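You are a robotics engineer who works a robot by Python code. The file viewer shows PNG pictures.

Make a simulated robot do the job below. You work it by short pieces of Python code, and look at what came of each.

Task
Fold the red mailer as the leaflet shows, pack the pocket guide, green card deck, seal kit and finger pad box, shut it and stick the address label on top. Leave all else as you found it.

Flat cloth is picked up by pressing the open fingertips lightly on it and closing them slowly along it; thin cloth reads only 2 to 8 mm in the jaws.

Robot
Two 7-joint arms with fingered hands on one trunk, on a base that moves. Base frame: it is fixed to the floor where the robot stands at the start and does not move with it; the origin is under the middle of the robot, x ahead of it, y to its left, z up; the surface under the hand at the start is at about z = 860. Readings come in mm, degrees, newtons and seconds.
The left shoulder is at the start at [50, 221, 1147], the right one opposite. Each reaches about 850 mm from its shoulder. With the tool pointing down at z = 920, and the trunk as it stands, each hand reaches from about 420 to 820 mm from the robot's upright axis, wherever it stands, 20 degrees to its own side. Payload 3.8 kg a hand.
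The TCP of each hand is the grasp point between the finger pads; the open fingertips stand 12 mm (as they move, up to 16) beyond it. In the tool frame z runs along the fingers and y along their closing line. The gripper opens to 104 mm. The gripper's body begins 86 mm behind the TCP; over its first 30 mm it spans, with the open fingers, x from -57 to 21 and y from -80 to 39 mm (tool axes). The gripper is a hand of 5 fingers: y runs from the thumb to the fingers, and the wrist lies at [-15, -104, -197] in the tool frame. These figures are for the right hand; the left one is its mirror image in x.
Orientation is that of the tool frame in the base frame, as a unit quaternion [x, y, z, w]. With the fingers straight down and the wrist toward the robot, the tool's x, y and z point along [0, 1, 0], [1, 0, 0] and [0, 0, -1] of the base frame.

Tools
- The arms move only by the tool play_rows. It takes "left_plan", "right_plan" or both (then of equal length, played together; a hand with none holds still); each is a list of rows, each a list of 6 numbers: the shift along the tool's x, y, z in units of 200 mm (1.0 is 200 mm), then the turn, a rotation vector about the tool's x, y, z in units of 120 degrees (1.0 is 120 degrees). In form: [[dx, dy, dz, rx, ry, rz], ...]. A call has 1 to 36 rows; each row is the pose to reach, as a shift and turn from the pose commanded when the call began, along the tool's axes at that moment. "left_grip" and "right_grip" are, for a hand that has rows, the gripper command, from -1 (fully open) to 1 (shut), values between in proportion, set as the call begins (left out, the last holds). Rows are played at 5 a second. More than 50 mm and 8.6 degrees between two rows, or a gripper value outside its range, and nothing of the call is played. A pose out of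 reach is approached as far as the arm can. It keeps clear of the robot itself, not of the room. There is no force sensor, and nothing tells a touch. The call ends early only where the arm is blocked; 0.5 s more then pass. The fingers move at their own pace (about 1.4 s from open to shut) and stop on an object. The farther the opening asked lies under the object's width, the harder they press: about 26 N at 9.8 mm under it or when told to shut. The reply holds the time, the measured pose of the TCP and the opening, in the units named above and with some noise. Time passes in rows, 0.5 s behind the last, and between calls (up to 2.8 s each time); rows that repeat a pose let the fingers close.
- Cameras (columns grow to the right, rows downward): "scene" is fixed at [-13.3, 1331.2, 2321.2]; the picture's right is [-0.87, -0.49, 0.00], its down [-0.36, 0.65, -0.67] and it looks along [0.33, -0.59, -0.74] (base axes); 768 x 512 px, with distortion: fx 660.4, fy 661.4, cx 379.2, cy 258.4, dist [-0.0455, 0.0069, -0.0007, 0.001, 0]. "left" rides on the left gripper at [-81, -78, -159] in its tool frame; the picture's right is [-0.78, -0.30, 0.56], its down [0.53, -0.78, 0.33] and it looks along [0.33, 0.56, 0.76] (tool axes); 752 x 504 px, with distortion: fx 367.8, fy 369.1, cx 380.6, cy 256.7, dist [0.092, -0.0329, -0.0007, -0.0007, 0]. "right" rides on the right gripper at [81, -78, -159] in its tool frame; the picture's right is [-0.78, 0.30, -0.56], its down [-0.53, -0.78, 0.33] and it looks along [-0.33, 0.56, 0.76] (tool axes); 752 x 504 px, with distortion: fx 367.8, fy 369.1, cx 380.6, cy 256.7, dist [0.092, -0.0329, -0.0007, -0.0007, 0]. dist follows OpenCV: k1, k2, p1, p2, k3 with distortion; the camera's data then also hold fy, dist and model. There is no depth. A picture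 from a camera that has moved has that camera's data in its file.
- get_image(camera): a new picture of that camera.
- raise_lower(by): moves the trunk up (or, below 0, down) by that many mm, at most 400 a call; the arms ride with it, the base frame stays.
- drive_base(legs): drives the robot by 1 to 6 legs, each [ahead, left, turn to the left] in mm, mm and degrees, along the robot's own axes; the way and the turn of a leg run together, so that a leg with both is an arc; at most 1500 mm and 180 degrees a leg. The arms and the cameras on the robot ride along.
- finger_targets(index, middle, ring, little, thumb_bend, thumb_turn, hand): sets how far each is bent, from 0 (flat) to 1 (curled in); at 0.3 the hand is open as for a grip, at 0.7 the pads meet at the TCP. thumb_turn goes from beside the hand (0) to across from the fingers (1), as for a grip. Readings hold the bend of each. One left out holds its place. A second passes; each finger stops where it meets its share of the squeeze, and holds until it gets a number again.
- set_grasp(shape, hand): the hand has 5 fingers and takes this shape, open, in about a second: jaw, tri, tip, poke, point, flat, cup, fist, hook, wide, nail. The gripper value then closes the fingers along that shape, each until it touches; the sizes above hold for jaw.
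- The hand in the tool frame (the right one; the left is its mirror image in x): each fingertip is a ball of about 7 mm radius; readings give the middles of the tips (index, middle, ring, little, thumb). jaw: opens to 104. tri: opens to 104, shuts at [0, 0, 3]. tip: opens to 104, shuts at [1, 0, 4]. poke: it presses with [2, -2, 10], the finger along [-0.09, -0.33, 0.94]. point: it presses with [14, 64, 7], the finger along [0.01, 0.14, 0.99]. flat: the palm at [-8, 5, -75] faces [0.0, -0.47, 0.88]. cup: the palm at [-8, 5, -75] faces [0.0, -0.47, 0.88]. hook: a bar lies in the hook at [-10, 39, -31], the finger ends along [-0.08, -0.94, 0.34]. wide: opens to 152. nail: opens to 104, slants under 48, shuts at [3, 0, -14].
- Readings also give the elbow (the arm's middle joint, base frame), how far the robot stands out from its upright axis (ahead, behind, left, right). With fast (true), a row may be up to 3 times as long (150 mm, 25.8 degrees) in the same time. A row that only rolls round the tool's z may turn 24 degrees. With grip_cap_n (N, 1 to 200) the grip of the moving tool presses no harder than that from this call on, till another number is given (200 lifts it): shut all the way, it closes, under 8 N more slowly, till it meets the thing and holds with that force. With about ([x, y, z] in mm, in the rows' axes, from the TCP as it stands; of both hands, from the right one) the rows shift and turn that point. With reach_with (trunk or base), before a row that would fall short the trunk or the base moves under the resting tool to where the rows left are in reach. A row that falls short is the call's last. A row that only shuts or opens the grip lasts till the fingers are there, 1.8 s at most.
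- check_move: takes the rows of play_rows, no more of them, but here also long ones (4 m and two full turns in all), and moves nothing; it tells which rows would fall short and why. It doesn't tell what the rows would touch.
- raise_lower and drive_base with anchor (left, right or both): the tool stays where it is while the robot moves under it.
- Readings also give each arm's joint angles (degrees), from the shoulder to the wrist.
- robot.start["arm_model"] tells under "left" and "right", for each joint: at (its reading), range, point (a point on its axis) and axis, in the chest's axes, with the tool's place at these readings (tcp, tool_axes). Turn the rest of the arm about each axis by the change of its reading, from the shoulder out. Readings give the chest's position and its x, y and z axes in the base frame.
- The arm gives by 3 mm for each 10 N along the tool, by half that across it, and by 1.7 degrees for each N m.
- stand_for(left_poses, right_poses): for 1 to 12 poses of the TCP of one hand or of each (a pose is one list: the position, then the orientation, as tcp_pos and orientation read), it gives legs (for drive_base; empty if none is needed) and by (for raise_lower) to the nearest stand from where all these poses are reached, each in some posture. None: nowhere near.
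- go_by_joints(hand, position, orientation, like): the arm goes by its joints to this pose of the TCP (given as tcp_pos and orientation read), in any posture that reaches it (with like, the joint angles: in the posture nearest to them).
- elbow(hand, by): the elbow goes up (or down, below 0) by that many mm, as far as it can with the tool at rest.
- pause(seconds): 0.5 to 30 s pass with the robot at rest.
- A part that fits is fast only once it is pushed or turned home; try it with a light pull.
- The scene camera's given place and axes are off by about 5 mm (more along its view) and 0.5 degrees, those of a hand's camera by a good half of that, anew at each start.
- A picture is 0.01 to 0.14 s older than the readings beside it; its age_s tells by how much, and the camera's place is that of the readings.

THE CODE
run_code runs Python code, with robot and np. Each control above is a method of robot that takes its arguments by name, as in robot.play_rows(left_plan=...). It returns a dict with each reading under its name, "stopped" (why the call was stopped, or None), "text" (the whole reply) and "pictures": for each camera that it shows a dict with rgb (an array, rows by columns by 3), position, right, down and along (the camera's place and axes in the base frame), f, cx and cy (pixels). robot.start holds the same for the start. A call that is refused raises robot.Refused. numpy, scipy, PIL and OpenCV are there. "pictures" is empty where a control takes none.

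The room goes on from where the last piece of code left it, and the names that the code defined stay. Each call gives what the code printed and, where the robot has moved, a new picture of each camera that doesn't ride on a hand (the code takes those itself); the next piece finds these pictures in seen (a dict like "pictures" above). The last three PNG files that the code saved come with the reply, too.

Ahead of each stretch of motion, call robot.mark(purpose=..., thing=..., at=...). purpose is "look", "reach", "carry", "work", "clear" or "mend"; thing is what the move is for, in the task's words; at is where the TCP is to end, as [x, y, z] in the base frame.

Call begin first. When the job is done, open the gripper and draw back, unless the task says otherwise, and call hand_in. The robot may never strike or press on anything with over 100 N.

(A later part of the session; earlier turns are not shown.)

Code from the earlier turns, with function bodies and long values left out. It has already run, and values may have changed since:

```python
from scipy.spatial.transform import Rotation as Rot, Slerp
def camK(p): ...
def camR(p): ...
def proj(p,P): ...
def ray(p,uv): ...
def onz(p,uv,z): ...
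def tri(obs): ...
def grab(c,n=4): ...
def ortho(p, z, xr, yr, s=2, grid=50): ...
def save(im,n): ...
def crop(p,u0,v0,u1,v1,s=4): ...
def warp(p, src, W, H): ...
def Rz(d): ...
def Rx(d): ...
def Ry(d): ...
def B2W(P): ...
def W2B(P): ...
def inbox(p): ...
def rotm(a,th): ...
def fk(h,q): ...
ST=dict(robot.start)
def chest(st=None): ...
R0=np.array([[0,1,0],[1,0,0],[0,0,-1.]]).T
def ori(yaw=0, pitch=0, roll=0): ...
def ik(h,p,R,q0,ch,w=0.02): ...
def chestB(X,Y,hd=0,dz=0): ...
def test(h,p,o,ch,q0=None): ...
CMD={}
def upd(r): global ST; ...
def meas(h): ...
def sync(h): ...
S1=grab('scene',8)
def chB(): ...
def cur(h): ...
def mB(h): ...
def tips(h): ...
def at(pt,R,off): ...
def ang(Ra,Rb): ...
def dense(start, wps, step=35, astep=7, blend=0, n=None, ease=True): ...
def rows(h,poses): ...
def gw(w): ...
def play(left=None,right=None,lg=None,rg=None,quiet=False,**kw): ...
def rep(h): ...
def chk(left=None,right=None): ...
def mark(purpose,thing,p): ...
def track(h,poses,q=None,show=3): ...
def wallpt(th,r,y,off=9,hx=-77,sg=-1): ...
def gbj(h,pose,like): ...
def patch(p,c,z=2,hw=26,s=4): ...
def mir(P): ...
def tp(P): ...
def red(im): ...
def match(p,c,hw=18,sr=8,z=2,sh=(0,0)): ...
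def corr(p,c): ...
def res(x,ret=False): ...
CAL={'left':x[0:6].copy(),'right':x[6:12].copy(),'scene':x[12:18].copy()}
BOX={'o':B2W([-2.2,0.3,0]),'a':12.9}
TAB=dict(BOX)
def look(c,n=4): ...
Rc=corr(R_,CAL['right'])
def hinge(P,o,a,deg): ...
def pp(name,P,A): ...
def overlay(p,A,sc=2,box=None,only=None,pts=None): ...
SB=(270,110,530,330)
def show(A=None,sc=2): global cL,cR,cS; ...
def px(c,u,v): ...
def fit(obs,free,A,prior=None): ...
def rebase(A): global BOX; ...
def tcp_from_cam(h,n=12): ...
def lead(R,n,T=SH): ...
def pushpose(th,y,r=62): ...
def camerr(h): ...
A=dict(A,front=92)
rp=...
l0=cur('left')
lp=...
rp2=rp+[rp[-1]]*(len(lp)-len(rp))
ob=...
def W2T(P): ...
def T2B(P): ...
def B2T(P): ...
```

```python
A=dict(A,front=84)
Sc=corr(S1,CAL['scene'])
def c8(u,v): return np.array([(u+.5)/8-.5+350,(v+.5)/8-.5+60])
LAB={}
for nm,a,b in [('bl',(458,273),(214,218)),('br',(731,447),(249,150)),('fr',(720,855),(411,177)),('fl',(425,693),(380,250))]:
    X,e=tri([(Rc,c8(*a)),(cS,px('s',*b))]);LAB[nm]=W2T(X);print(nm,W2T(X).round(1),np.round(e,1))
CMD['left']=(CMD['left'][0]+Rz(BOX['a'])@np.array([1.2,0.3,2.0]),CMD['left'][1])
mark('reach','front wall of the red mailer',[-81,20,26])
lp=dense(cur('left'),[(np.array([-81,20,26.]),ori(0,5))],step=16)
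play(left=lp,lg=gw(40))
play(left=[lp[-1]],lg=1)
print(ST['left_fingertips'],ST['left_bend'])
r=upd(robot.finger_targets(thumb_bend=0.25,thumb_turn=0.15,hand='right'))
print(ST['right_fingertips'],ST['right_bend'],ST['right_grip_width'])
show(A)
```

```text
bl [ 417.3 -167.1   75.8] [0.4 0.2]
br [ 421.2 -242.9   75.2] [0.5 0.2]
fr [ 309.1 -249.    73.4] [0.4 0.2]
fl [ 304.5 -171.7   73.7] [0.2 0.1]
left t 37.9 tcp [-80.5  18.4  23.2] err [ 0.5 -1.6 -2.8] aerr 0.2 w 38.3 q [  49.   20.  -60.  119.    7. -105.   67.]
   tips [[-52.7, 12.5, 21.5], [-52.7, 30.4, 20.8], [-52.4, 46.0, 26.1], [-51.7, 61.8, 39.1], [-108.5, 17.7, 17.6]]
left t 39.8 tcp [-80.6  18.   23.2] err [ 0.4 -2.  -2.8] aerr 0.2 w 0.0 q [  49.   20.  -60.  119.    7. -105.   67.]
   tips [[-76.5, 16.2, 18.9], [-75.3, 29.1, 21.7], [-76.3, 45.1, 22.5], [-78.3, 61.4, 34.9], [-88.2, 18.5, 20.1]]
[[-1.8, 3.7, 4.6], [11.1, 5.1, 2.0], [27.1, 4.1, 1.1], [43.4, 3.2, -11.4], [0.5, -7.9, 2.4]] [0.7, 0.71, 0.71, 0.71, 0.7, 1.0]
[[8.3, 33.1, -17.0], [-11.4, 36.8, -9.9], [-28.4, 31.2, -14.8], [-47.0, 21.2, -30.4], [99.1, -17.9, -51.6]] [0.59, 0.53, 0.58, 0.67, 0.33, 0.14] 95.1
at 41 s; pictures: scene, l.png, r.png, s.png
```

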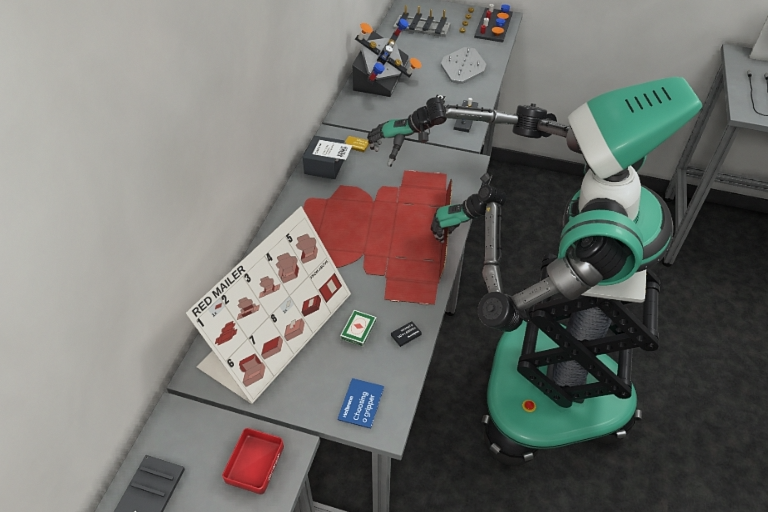

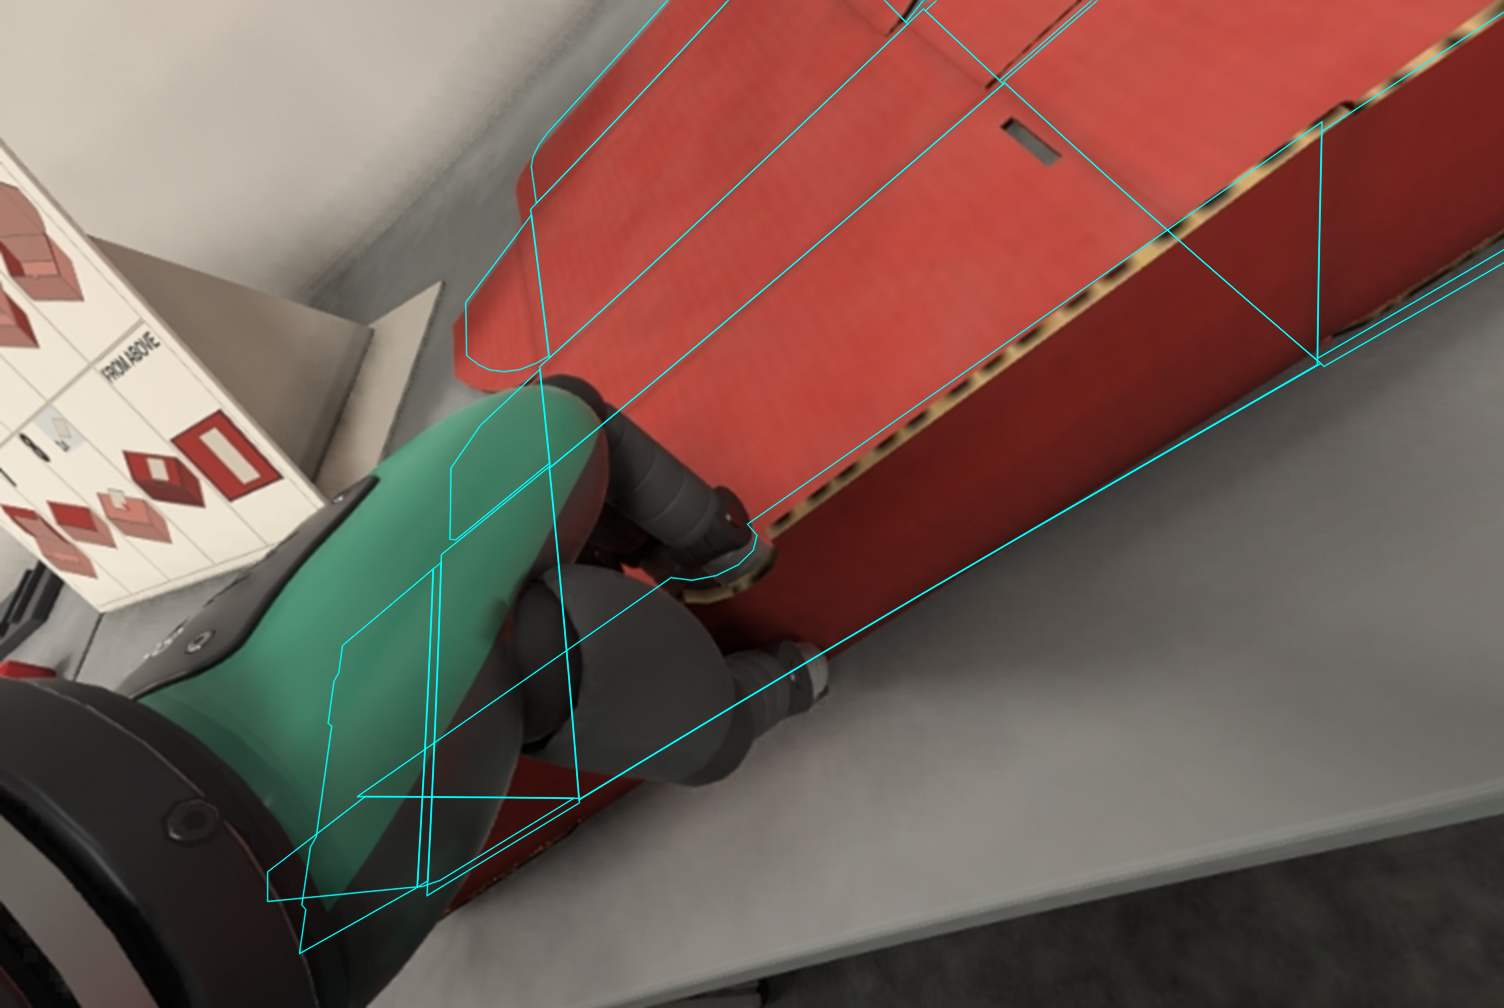

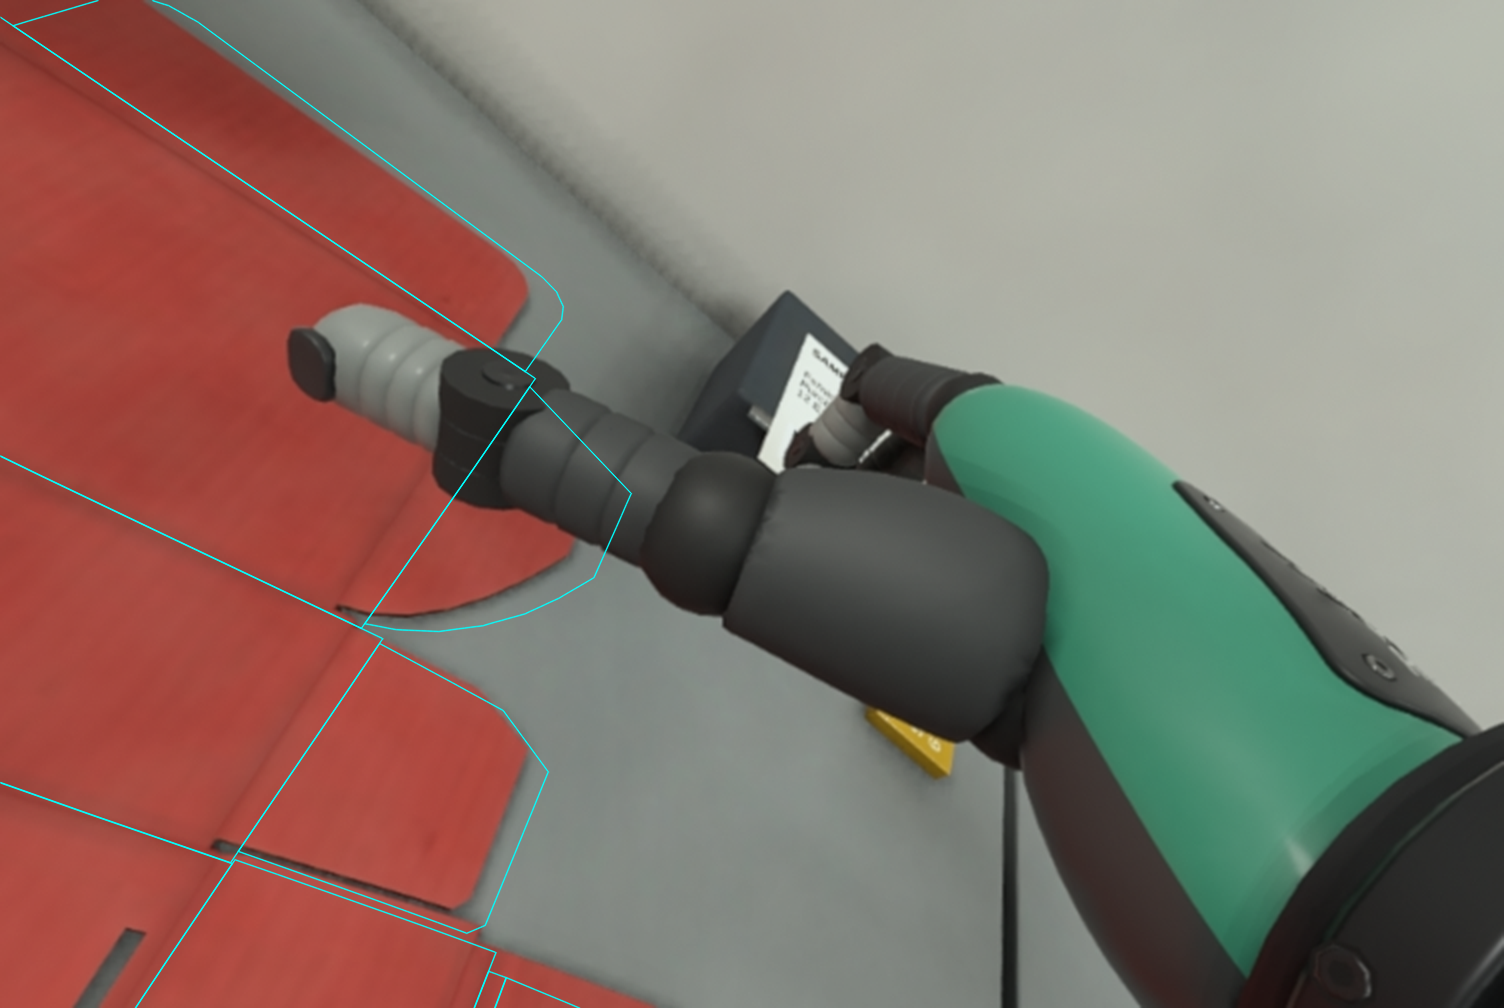

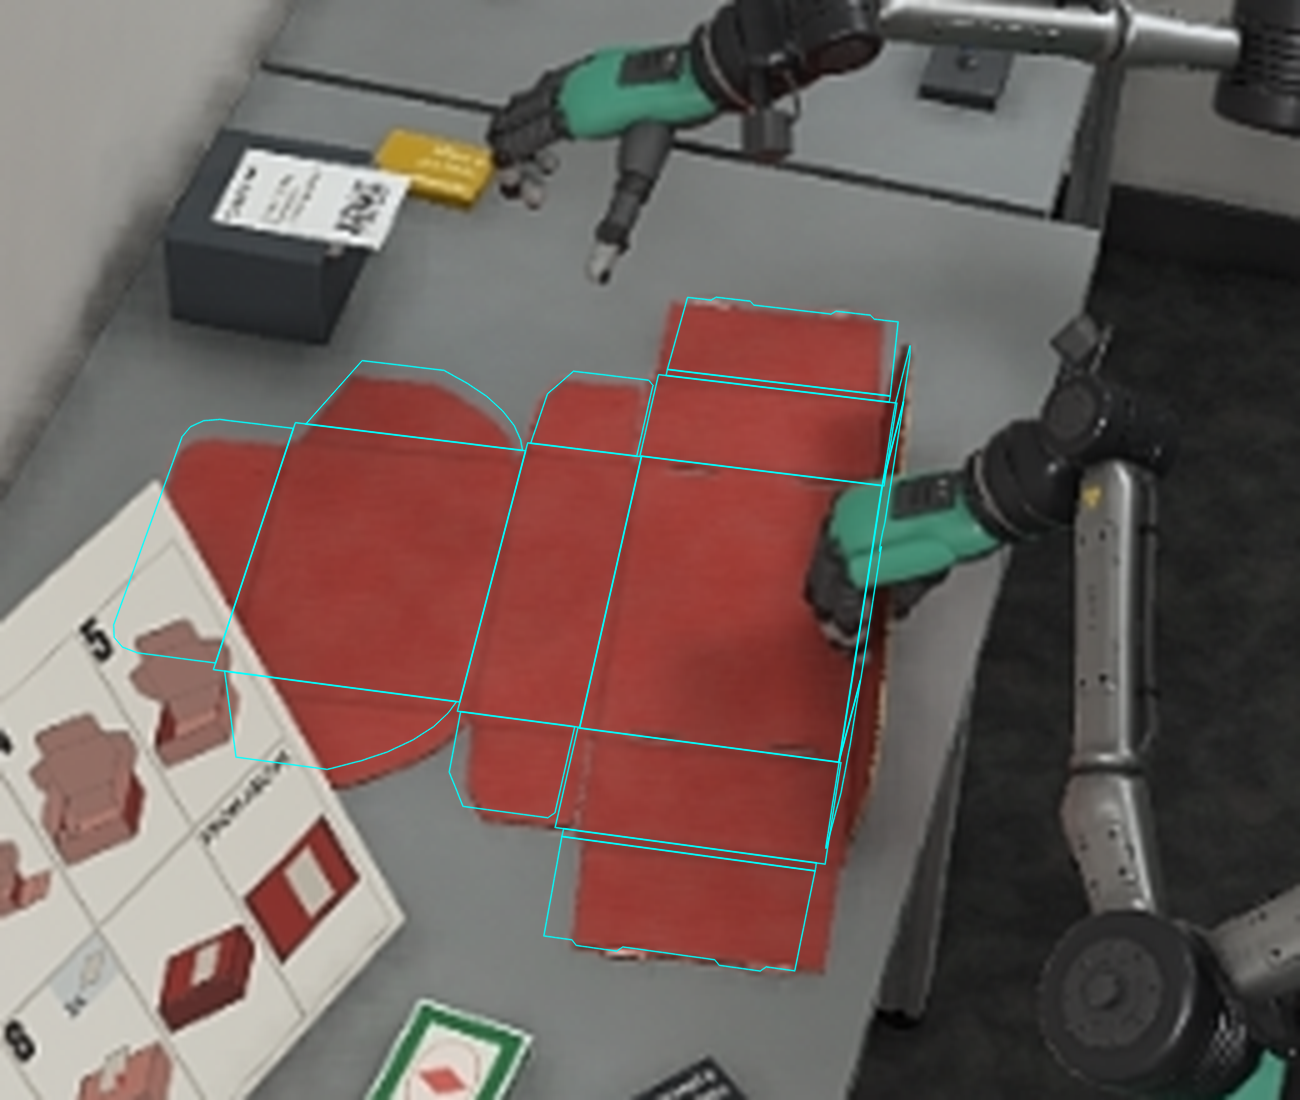

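```python
ob=[('l','base',(40.5,-115),(1031,141)),('l','front',(-152,-10.5),(770,526)),('l','front',(-152,-118),(1345,103)),('s','innerR',(71,-276.5),(672,302)),('s','innerL',(71,276.5),(572,947)),('s','innerL',(-71,276.5),(825,972)),('s','dustR',(273,-176.5),(352,377)),('r','earBR',(134,-190.5),(528,752)),('r','base',(56.5,-115),(133,931)),('l','dustL',(273,176.5),(454,328))]
A1=fit(ob,['front','dx','dy','yaw'],A)
A=rebase(A1)
print('box in T',B2T([0,0,0]),BOX['a']-TAB['a'])
# target pose of the blank, table frame
def moveT(x,y,yaw):
    o=T2B([x,y,0]);return o,yaw-(BOX['a']-TAB['a'])
o,dyaw=moveT(-32,0,-2)
p0,R0l=cur('left');pm=mB('left')[0]
def blankpose(s,lift,roll):
    Rb=Rz(dyaw*s);p=Rb@p0+o*s+[0,0,lift]
    return p,Rb@Rx(roll)@Ry(lift/45*3)@R0l
lp=dense(cur('left'),[blankpose(.1,12,-1.5),blankpose(.6,35,-5),blankpose(1,45,-7)],step=13,astep=3,blend=.5)
track('left',lp)
NEWBOX={'o':B2W(o),'a':BOX['a']+dyaw}
def N2B(P): return np.asarray(P,float)@Rz(dyaw).T+o
HK=np.array([-10,34,-13.])
Rh=Rz(dyaw)@ori(-15,8)
rp=dense(cur('right'),[at(N2B([300,-160,100]),Rh,HK)],step=20,n=len(lp))
track('right',rp)
chk(left=lp,right=rp)
```

```text
{'front': 83.1, 'dx': -4.5, 'dy': 1.0, 'yaw': 3.0} res [ 1.4  1.3 -1.5  3.8 -0.6 -0.5 -0.1 -0.4  0.7 -0.2  0.7 -0.3 -0.4 -0.4  2.8 -1.8  5.8  1.7 -1.8  0.7]
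BOX {'o': array([578.15,  48.8 , 860.  ]), 'a': np.float64(22.72775100410102)}
box in T [13.69 -0.06  0.  ] 9.82775100410102
0 [-77.  24.  31.] e0.0 [  49.   21.  -58.  120.    9. -105.   67.] el [-240.  347.   86.]
3 [-96.  35.  57.] e0.0 [  48.   24.  -53.  127.   16. -104.   63.] el [-245.  368.   87.]
6 [-114.   46.   71.] e0.0 [  45.   28.  -48.  133.   23. -101.   60.] el [-253.  390.   88.]
0 [ 130. -197.  126.] e0.0 [ 75.  34. -53.  80.  41. -67.  33.] el [-307. -316.  206.]
3 [ 164. -191.  102.] e0.0 [ 78.  24. -57.  66.  32. -69.  43.] el [-275. -273.  211.]
6 [ 192. -187.   82.] e0.0 [ 83.  13. -59.  48.  27. -68.  50.] el [-249. -222.  226.]
every row is in reach
left fingertips at the last pose, as now bent (base frame): [[460.0, 39.0, 926.0], [458.0, 57.0, 924.0], [455.0, 73.0, 924.0], [451.0, 90.0, 935.0], [448.0, 43.0, 925.0]]
right fingertips at the last pose, as now bent (base frame): [[857.0, -45.0, 964.0], [861.0, -64.0, 957.0], [853.0, -80.0, 961.0], [840.0, -98.0, 975.0], [808.0, 50.0, 991.0]]
at 41 s; pictures: scene
```

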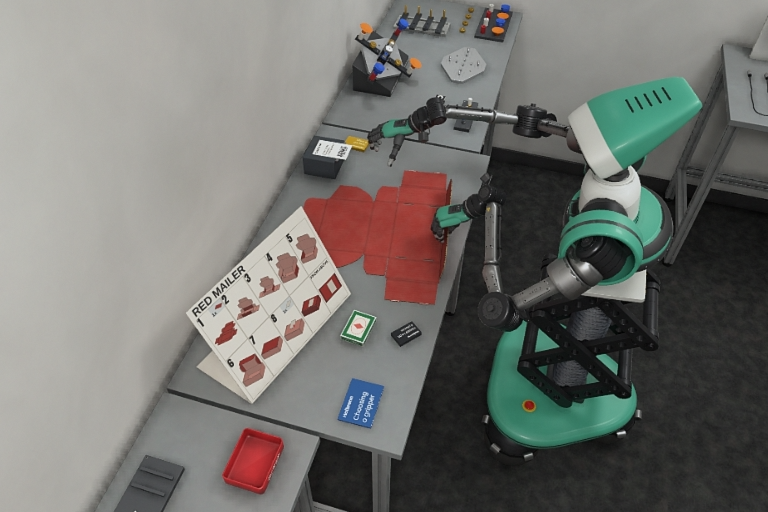

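```python
mark('work','red mailer',lp[-1][0])
play(left=lp,right=rp)
BOX=NEWBOX
A=dict(A,front=84)
At=dict(A,tx=-7,ty=4.2,dz=41)
print(ST['left_fingertips'])
show(At)
```

```text
left t 43.0 tcp [-116.7   45.3   67.5] err [-2.6 -0.5 -3.5] aerr 0.2 w 0.0 q [  46.   29.  -49.  133.   23. -101.   61.]
   tips [[-112.5, 37.3, 63.7], [-110.1, 53.6, 63.1], [-108.9, 71.2, 64.6], [-105.9, 86.7, 76.1], [-123.7, 44.6, 64.0]]
right t 43.0 tcp [ 191.1 -187.6   80.9] err [-0.8 -0.7 -1.5] aerr 0.1 w 114.2 q [ 82.  13. -58.  49.  26. -69.  50.]
   tips [[222.0, -193.9, 102.3], [217.3, -213.6, 95.8], [204.1, -225.9, 99.9], [184.9, -237.1, 114.0], [191.4, -73.4, 136.2]]
[[-6.2, 5.9, 4.9], [10.2, 4.1, 3.3], [27.2, 1.0, -0.4], [41.4, 0.5, -13.8], [-2.0, -6.8, 3.5]]
at 43 s; pictures: scene, l.png, r.png, s.png
```

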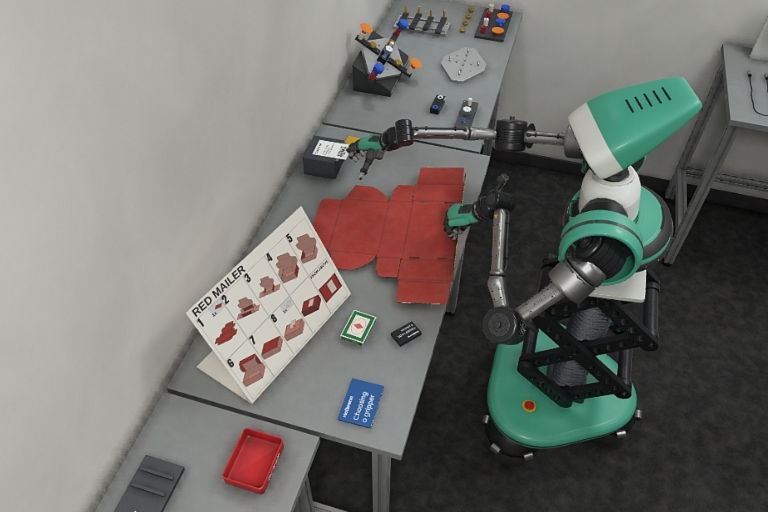

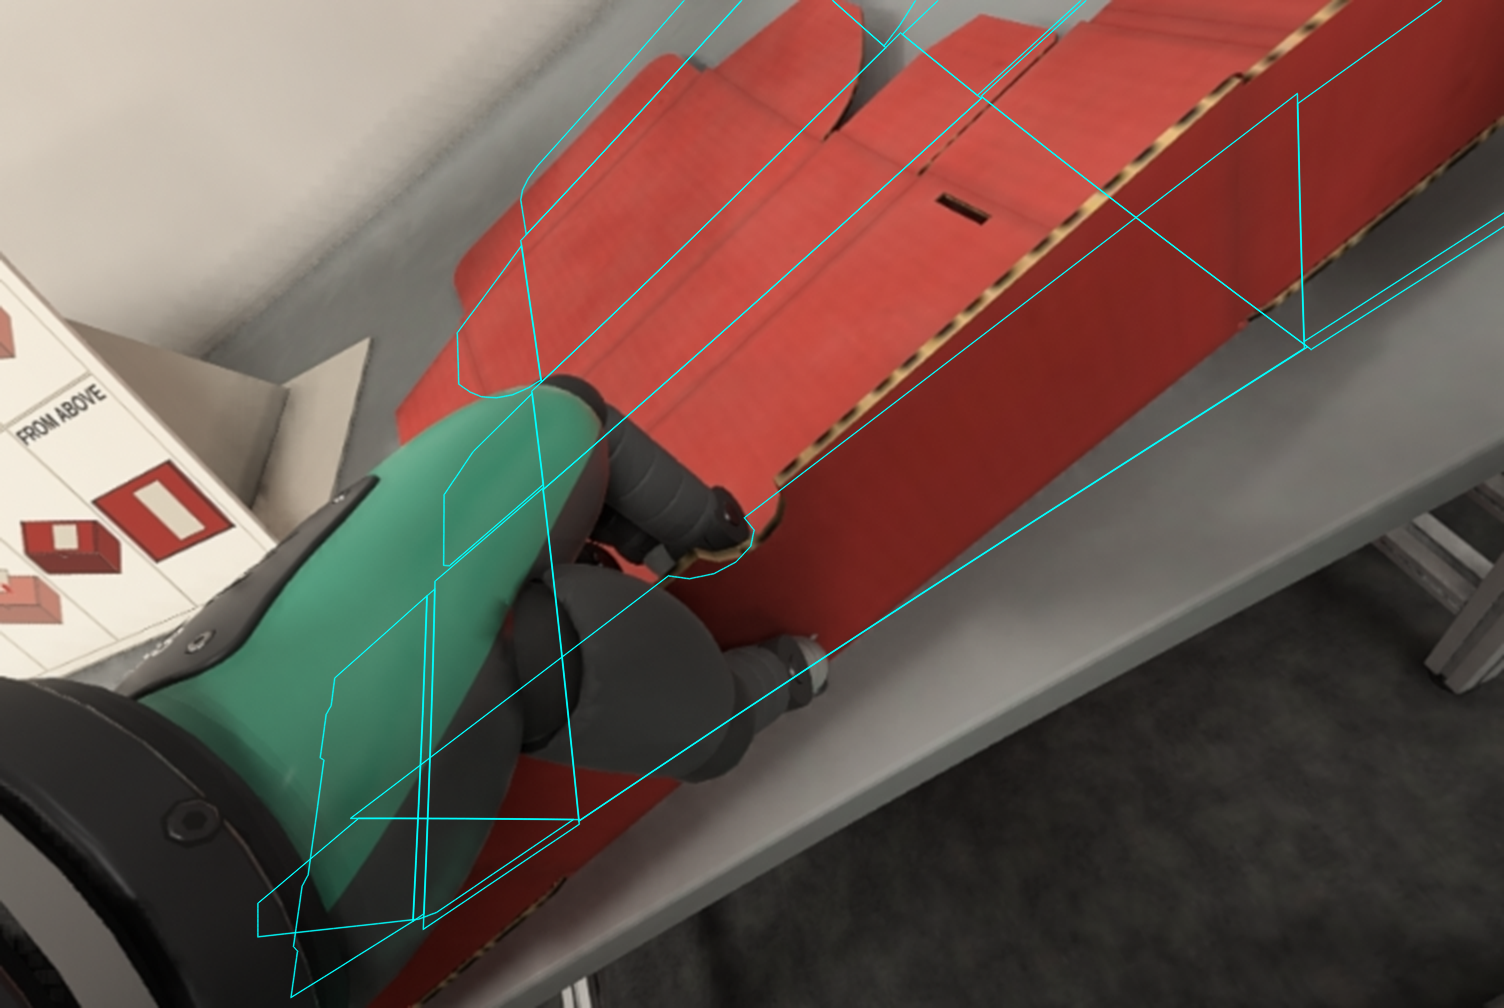

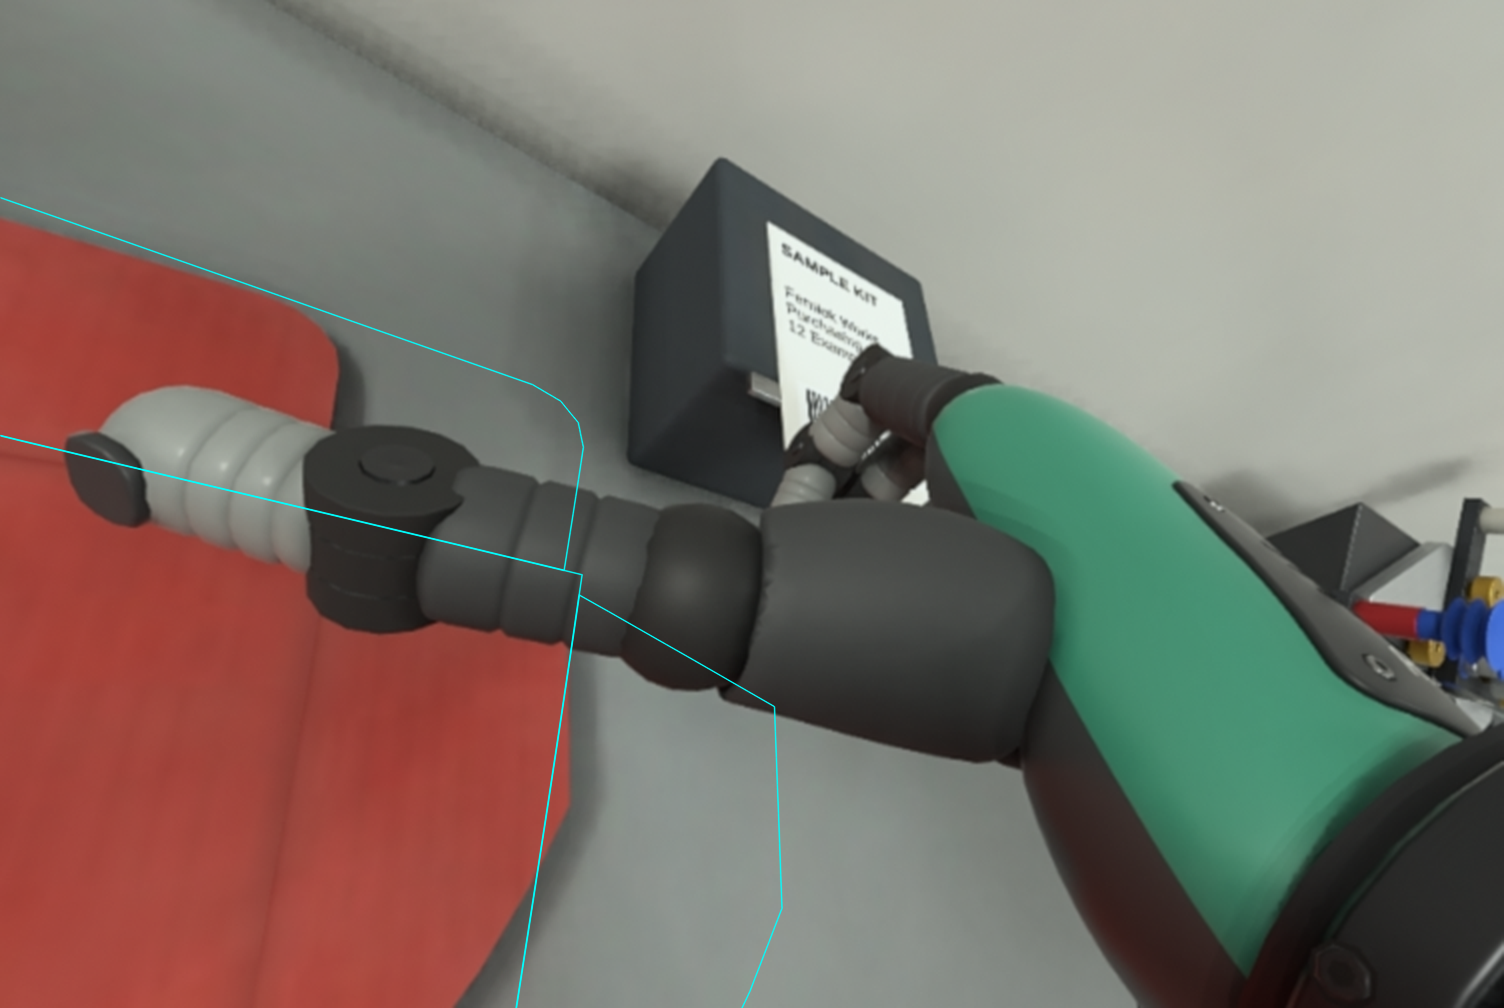

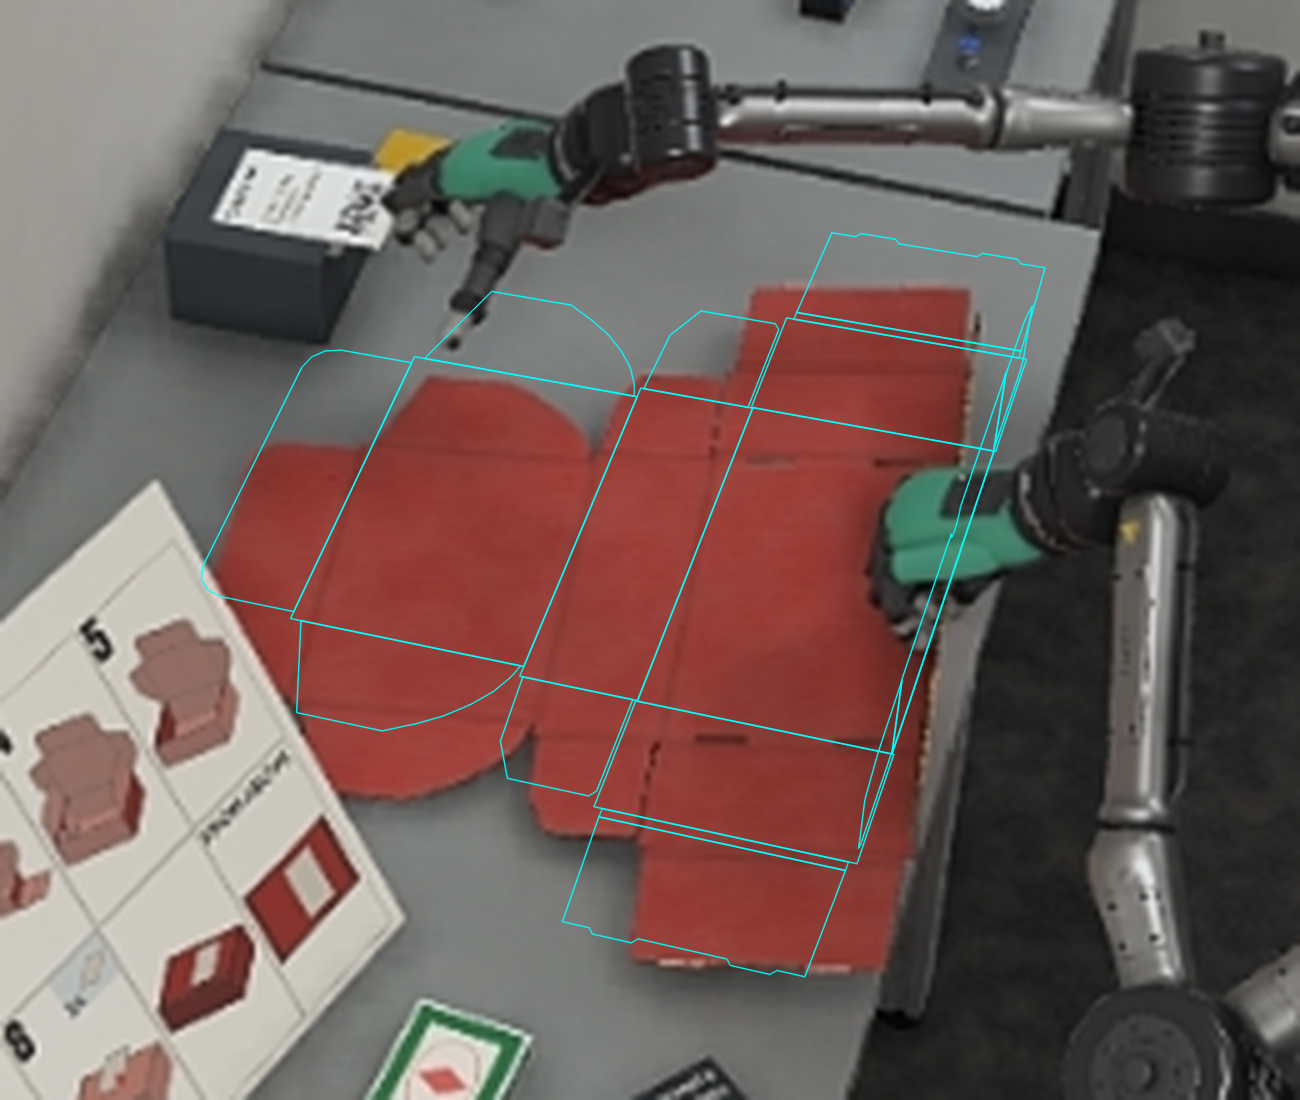

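```python
ob=[('l','base',(40.5,-115),(962,208)),('l','front',(-152,-10.5),(778,480)),('l','front',(-152,-118),(1235,76)),('l','front',(-77.5,-118),(1243,326)),('s','innerR',(71,-276.5),(753,290)),('s','innerR',(-71,-276.5),(969,289)),('s','innerL',(71,276.5),(630,960)),('s','innerL',(-71,276.5),(884,970)),('s','dustR',(273,-176.5),(430,377)),
('r','dustR',(218,-176.5),(570,803)),('l','dustL',(273,176.5),(396,414)),('l','earBR',(134,-190.5),(982,15)),('l','lid',(303,-110.5),(706,68)),('l','lid',(152,-110.5),(826,138)),('s','base',(40.5,115),(720,739)),('s','base',(40.5,-115),(770,462)),('r','lid',(303,-110.5),(300,430))][:-1]
A1=fit(ob,['front','dx','dy','dz','yaw','tx','ty','back','lid'],At)
for k,P in[('dustR',(283,-148)),('dustR',(218,-176)),('back',(151,-118)),('earBR',(134,-190)),('tuck',(365,-98)),('tuck',(365,98)),('innerL',(71,276)),('innerR',(71,-276)),('base',(-77,0))]: print(k,P,pp(k,P,A1).round(1))
save(overlay(cL,A1),'l');save(overlay(cR,A1),'r');save(overlay(cS,A1,5,SB),'s')
```

```text
{'front': 82.8, 'dx': -0.2, 'dy': 11.0, 'dz': 31.9, 'yaw': 9.5, 'tx': -1.7, 'ty': 8.2, 'back': 1.8, 'lid': 2.9} res [ 1.5 -0.1  0.2  0.2 -0.  -0.8 -1.   1.5  0.  -0.4 -0.  -0.2  0.1 -0.4  0.5 -0.1 -0.7 -0.   1.3 -0.3 -0.3  0.3 -0.4 -0.3  0.7  0.2 -1.2  2.7  0.5 -0.  -0.1
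 -0.3]
dustR (283, -148) [302.1 -89.2   9.8]
dustR (218, -176) [ 242.7 -127.4   14.7]
back (151, -118) [167.1 -81.1  17.1]
earBR (134, -190) [ 162.3 -154.9   21.2]
tuck (365, -98) [374.6 -26.6   3.2]
tuck (365, 98) [342.3 166.6  -2.7]
innerL (71, 276) [ 23.8 294.5  14.5]
innerR (71, -276) [ 114.8 -249.7   31. ]
base (-77, 0) [-75.3  -1.2  43.9]
at 43 s; pictures: l.png, r.png, s.png
```

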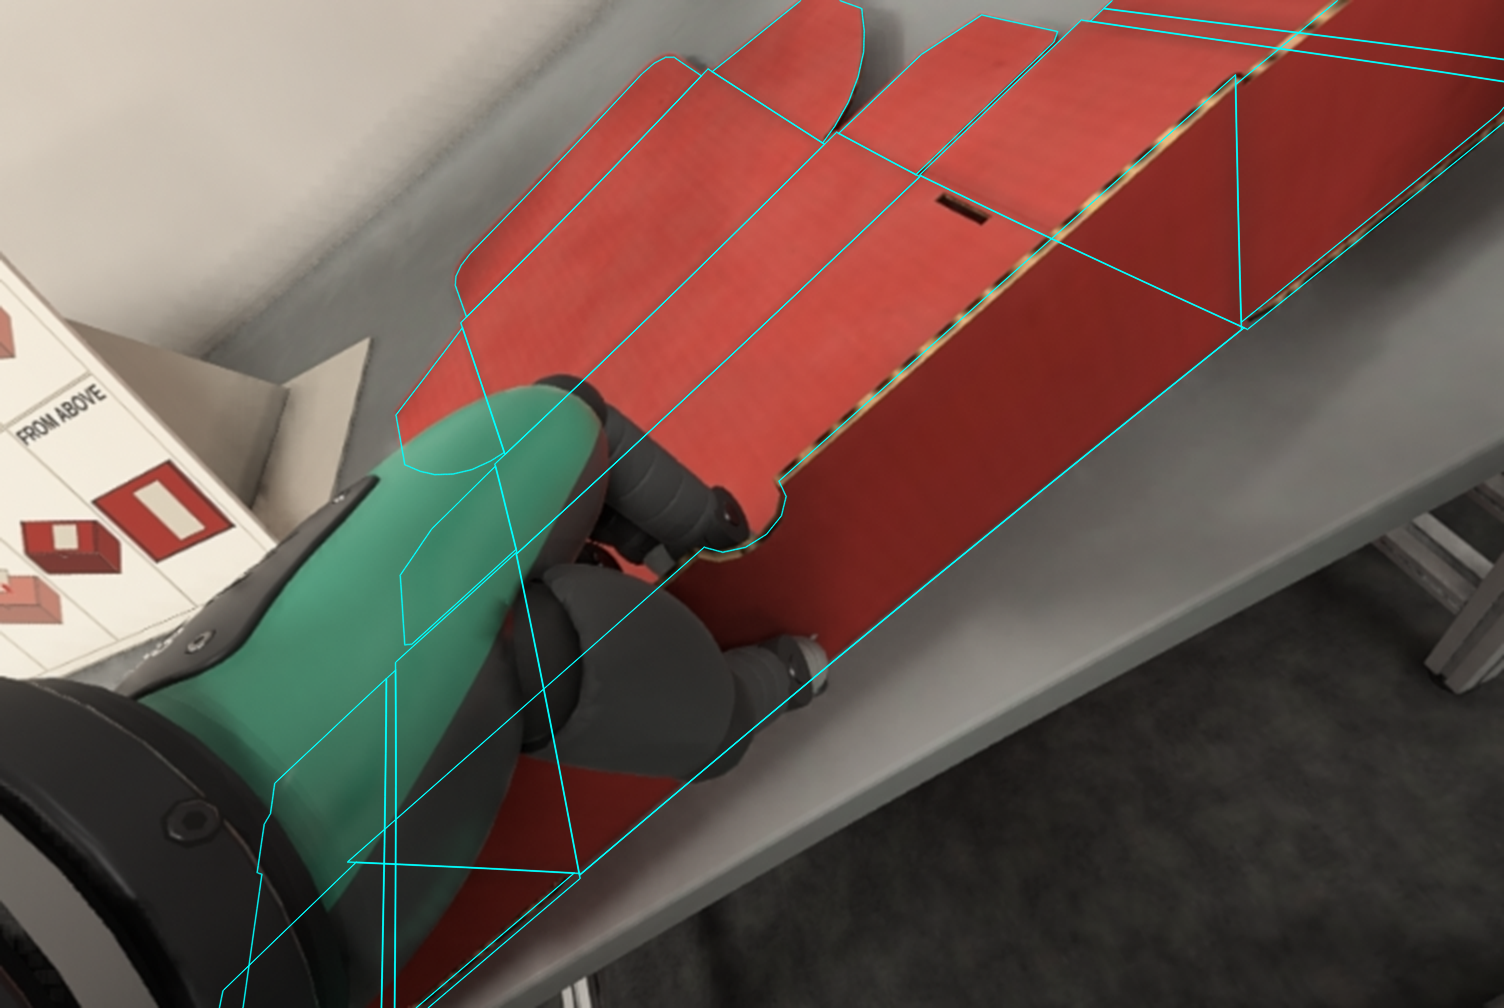

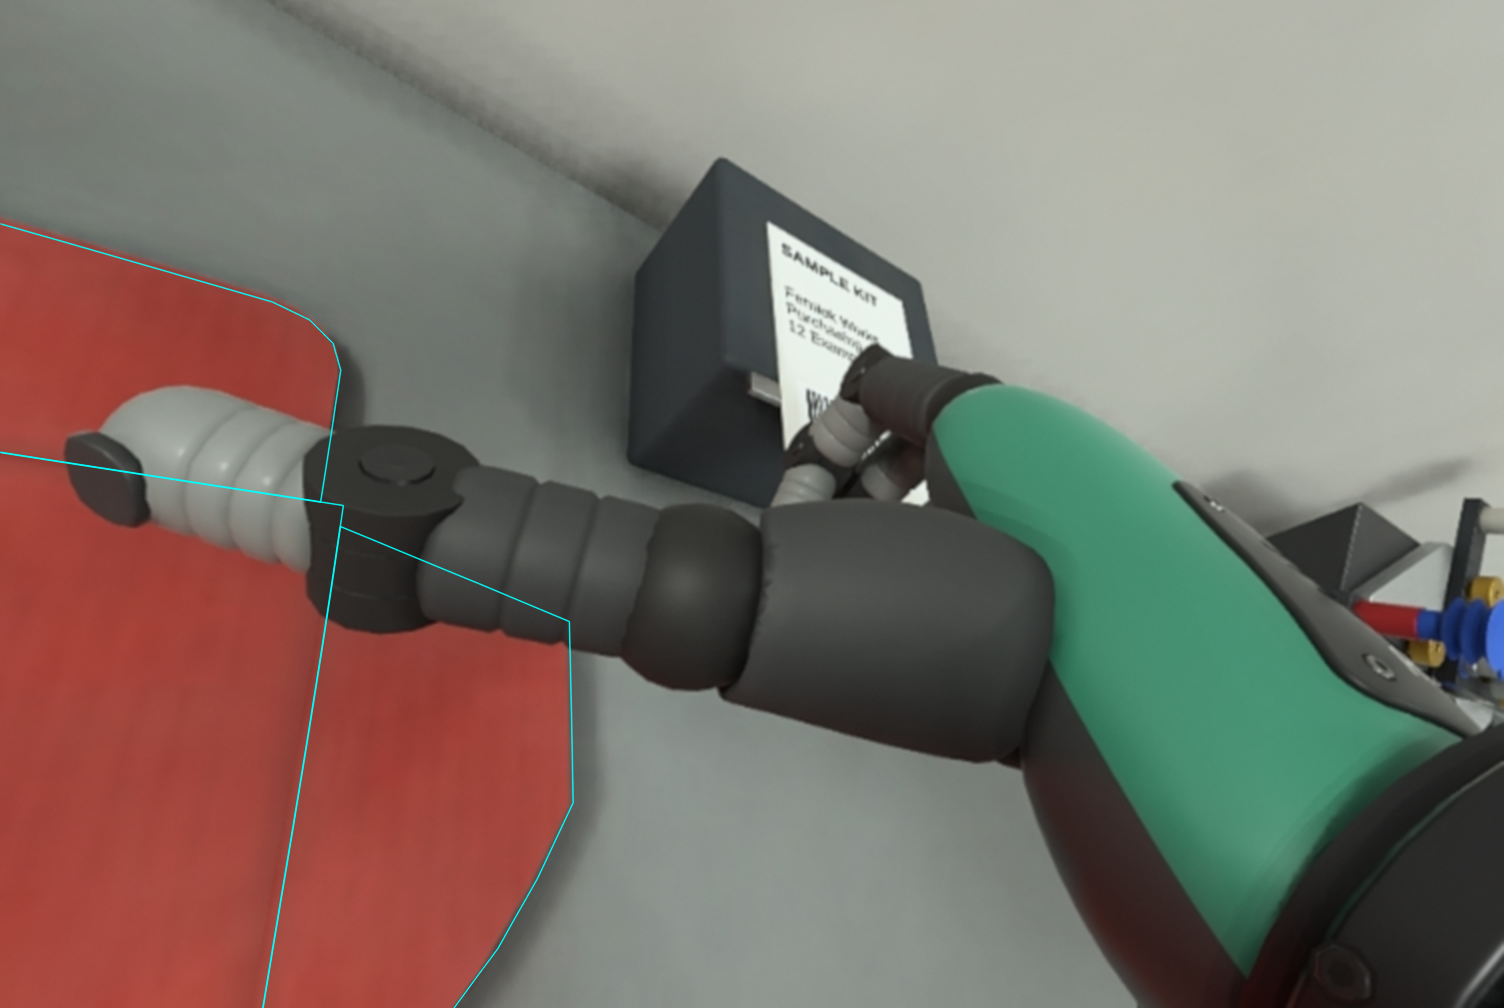

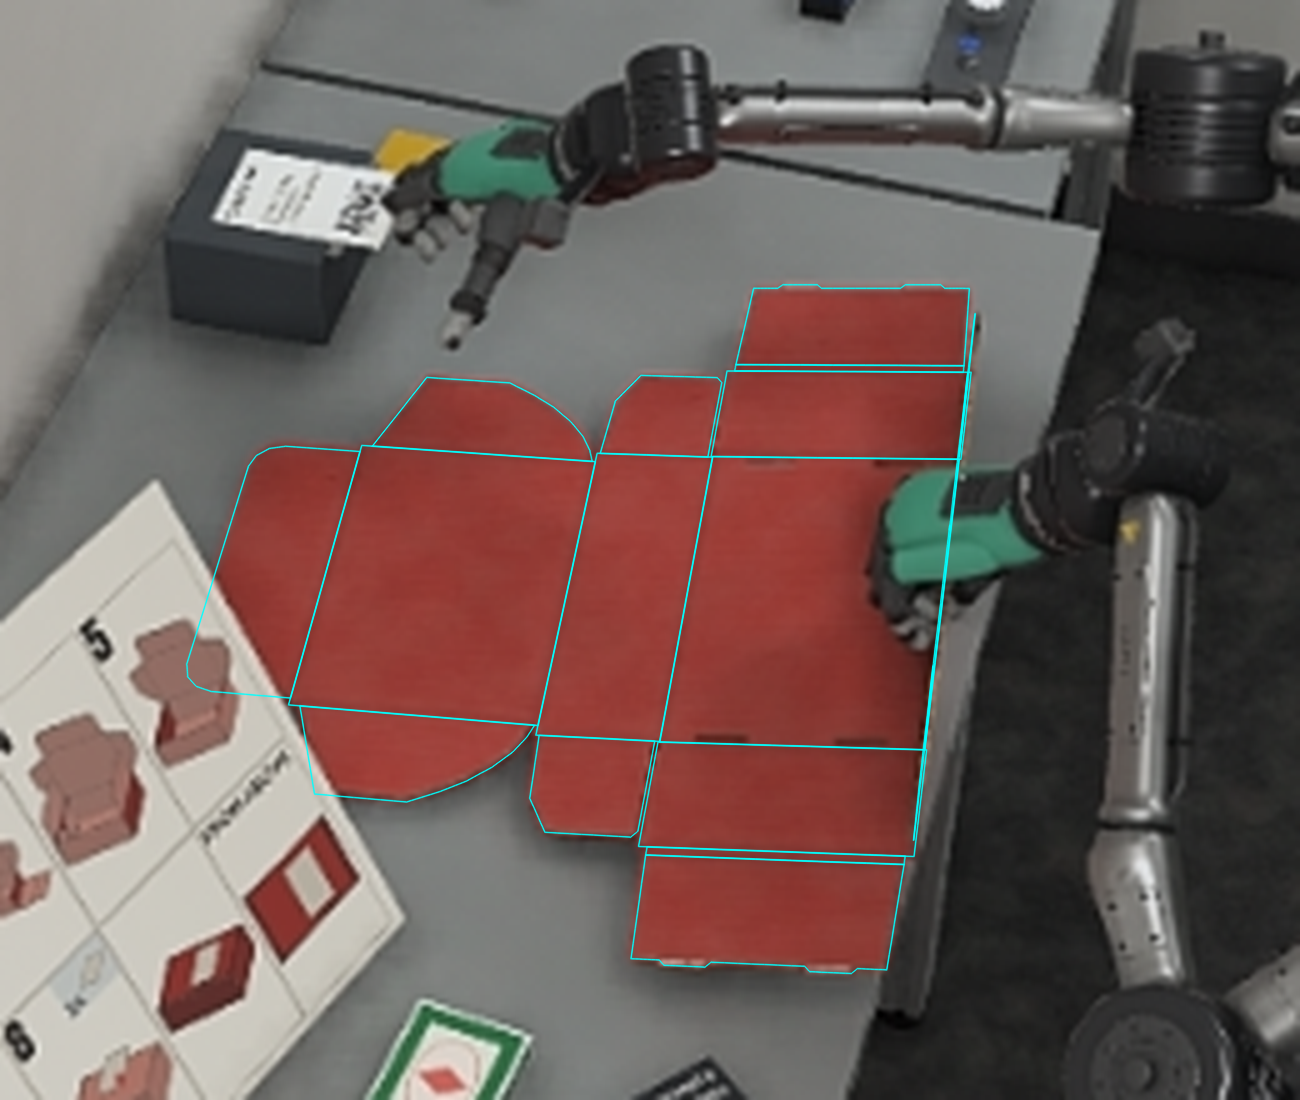

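```python
A=rebase(dict(A1,dx=1.1,dy=11.6))
for k in('tx','ty','dz','back','lid'):A[k]=0
p0,R0l=cur('left');print(p0,Rot.from_matrix(R0l@R0.T).as_euler('ZXY',degrees=True))
Lup=(p0+[14,0,105],ori(-3,8,0))
lp=dense(cur('left'),[Lup],step=22,astep=4)
track('left',lp)
Rh=ori(-17,10)
rp=dense(cur('right'),[at([296,-152,70],Rh,HK)],n=len(lp))
track('right',rp+[at([290,-150,12],Rh,HK)])
print(B2T([296+40,-152,70]))
chk(left=lp,right=rp)
```

```text
BOX {'o': array([532.48,  50.25, 860.  ]), 'a': np.float64(20.391504860698976)}
[-73.57  23.84  71.  ] [-12.5   -7.15  -2.37]
0 [-72.  24.  81.] e0.0 [  48.   28.  -49.  133.   23. -104.   61.] el [-218.  357.   94.]
3 [-64.  24. 144.] e0.0 [  69.   27.  -57.  131.   32. -113.   73.] el [-161.  345.  169.]
5 [-60.  24. 176.] e0.0 [  84.   29.  -65.  128.   43. -113.   82.] el [-141.  348.  237.]
0 [ 244. -190.   79.] e0.0 [ 82.  12. -58.  47.  26. -67.  49.] el [-196. -243.  224.]
3 [ 261. -152.   61.] e0.0 [ 83.   5. -59.  38.  26. -60.  47.] el [-189. -210.  226.]
6 [ 263. -131.   -7.] e0.0 [ 80.  -1. -61.  27.  23. -49.  48.] el [-191. -179.  209.]
[322.45 -95.34  70.  ]
every row is in reach
left fingertips at the last pose, as now bent (base frame): [[476.0, 47.0, 1030.0], [469.0, 61.0, 1031.0], [461.0, 77.0, 1035.0], [455.0, 90.0, 1047.0], [463.0, 47.0, 1030.0]]
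right fingertips at the last pose, as now bent (base frame): [[859.0, 28.0, 934.0], [865.0, 9.0, 927.0], [860.0, -8.0, 931.0], [848.0, -28.0, 944.0], [771.0, 117.0, 965.0]]
at 43 s; pictures: scene
```

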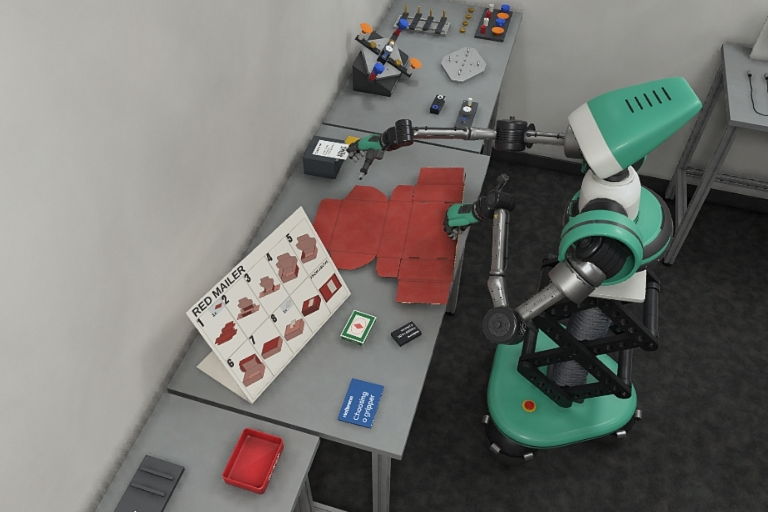

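```python
def elb(h): return W2B(ST[h+'_elbow']).round(0)
print(elb('right'))
mark('reach','dust flap of the red mailer',rp[-1][0])
r=upd(robot.elbow(hand='right',by=130));print(elb('right'),ST['right_joint angles'])
Lup=(p0+[6,0,58],ori(-6,6,-2))
lp=dense(cur('left'),[Lup],step=15,astep=4)
rp=dense(cur('right'),[at([296,-152,60],Rh,HK)],n=len(lp))
play(left=lp,right=rp)
print(elb('right'),ST['right_fingertips'])
At=dict(A,ty=15.5,dz=82,dx=4,back=2,lid=3)
show(At)
```

```text
[-199. -249.  221.]
[-193. -235.  351.] [114.7, 8.5, -138.1, 49.0, 90.6, -43.2, 67.8]
left t 46.8 tcp [-69.   26.4 125. ] err [-1.4  2.6 -4. ] aerr 0.3 w 0.0 q [  59.   24.  -53.  132.   23. -115.   66.]
   tips [[-63.8, 20.1, 120.5], [-62.3, 35.6, 121.6], [-63.6, 54.5, 124.5], [-63.7, 69.5, 136.4], [-75.1, 26.9, 123.2]]
right t 46.8 tcp [ 269.4 -132.5   41. ] err [ 0.4  0.8 -0.3] aerr 0.2 w 114.2 q [ 101.    1. -123.   32.   80.  -42.   58.]
   tips [[300.2, -133.3, 63.6], [299.1, -153.5, 57.1], [288.0, -168.0, 60.9], [270.6, -182.1, 74.5], [248.2, -19.6, 94.7]]
[-180. -191.  286.] [[8.3, 33.1, -17.0], [-11.4, 36.8, -9.9], [-28.4, 31.2, -14.8], [-47.0, 21.2, -30.4], [102.0, -43.1, -61.9]]
at 47 s; pictures: scene, l.png, r.png, s.png
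```

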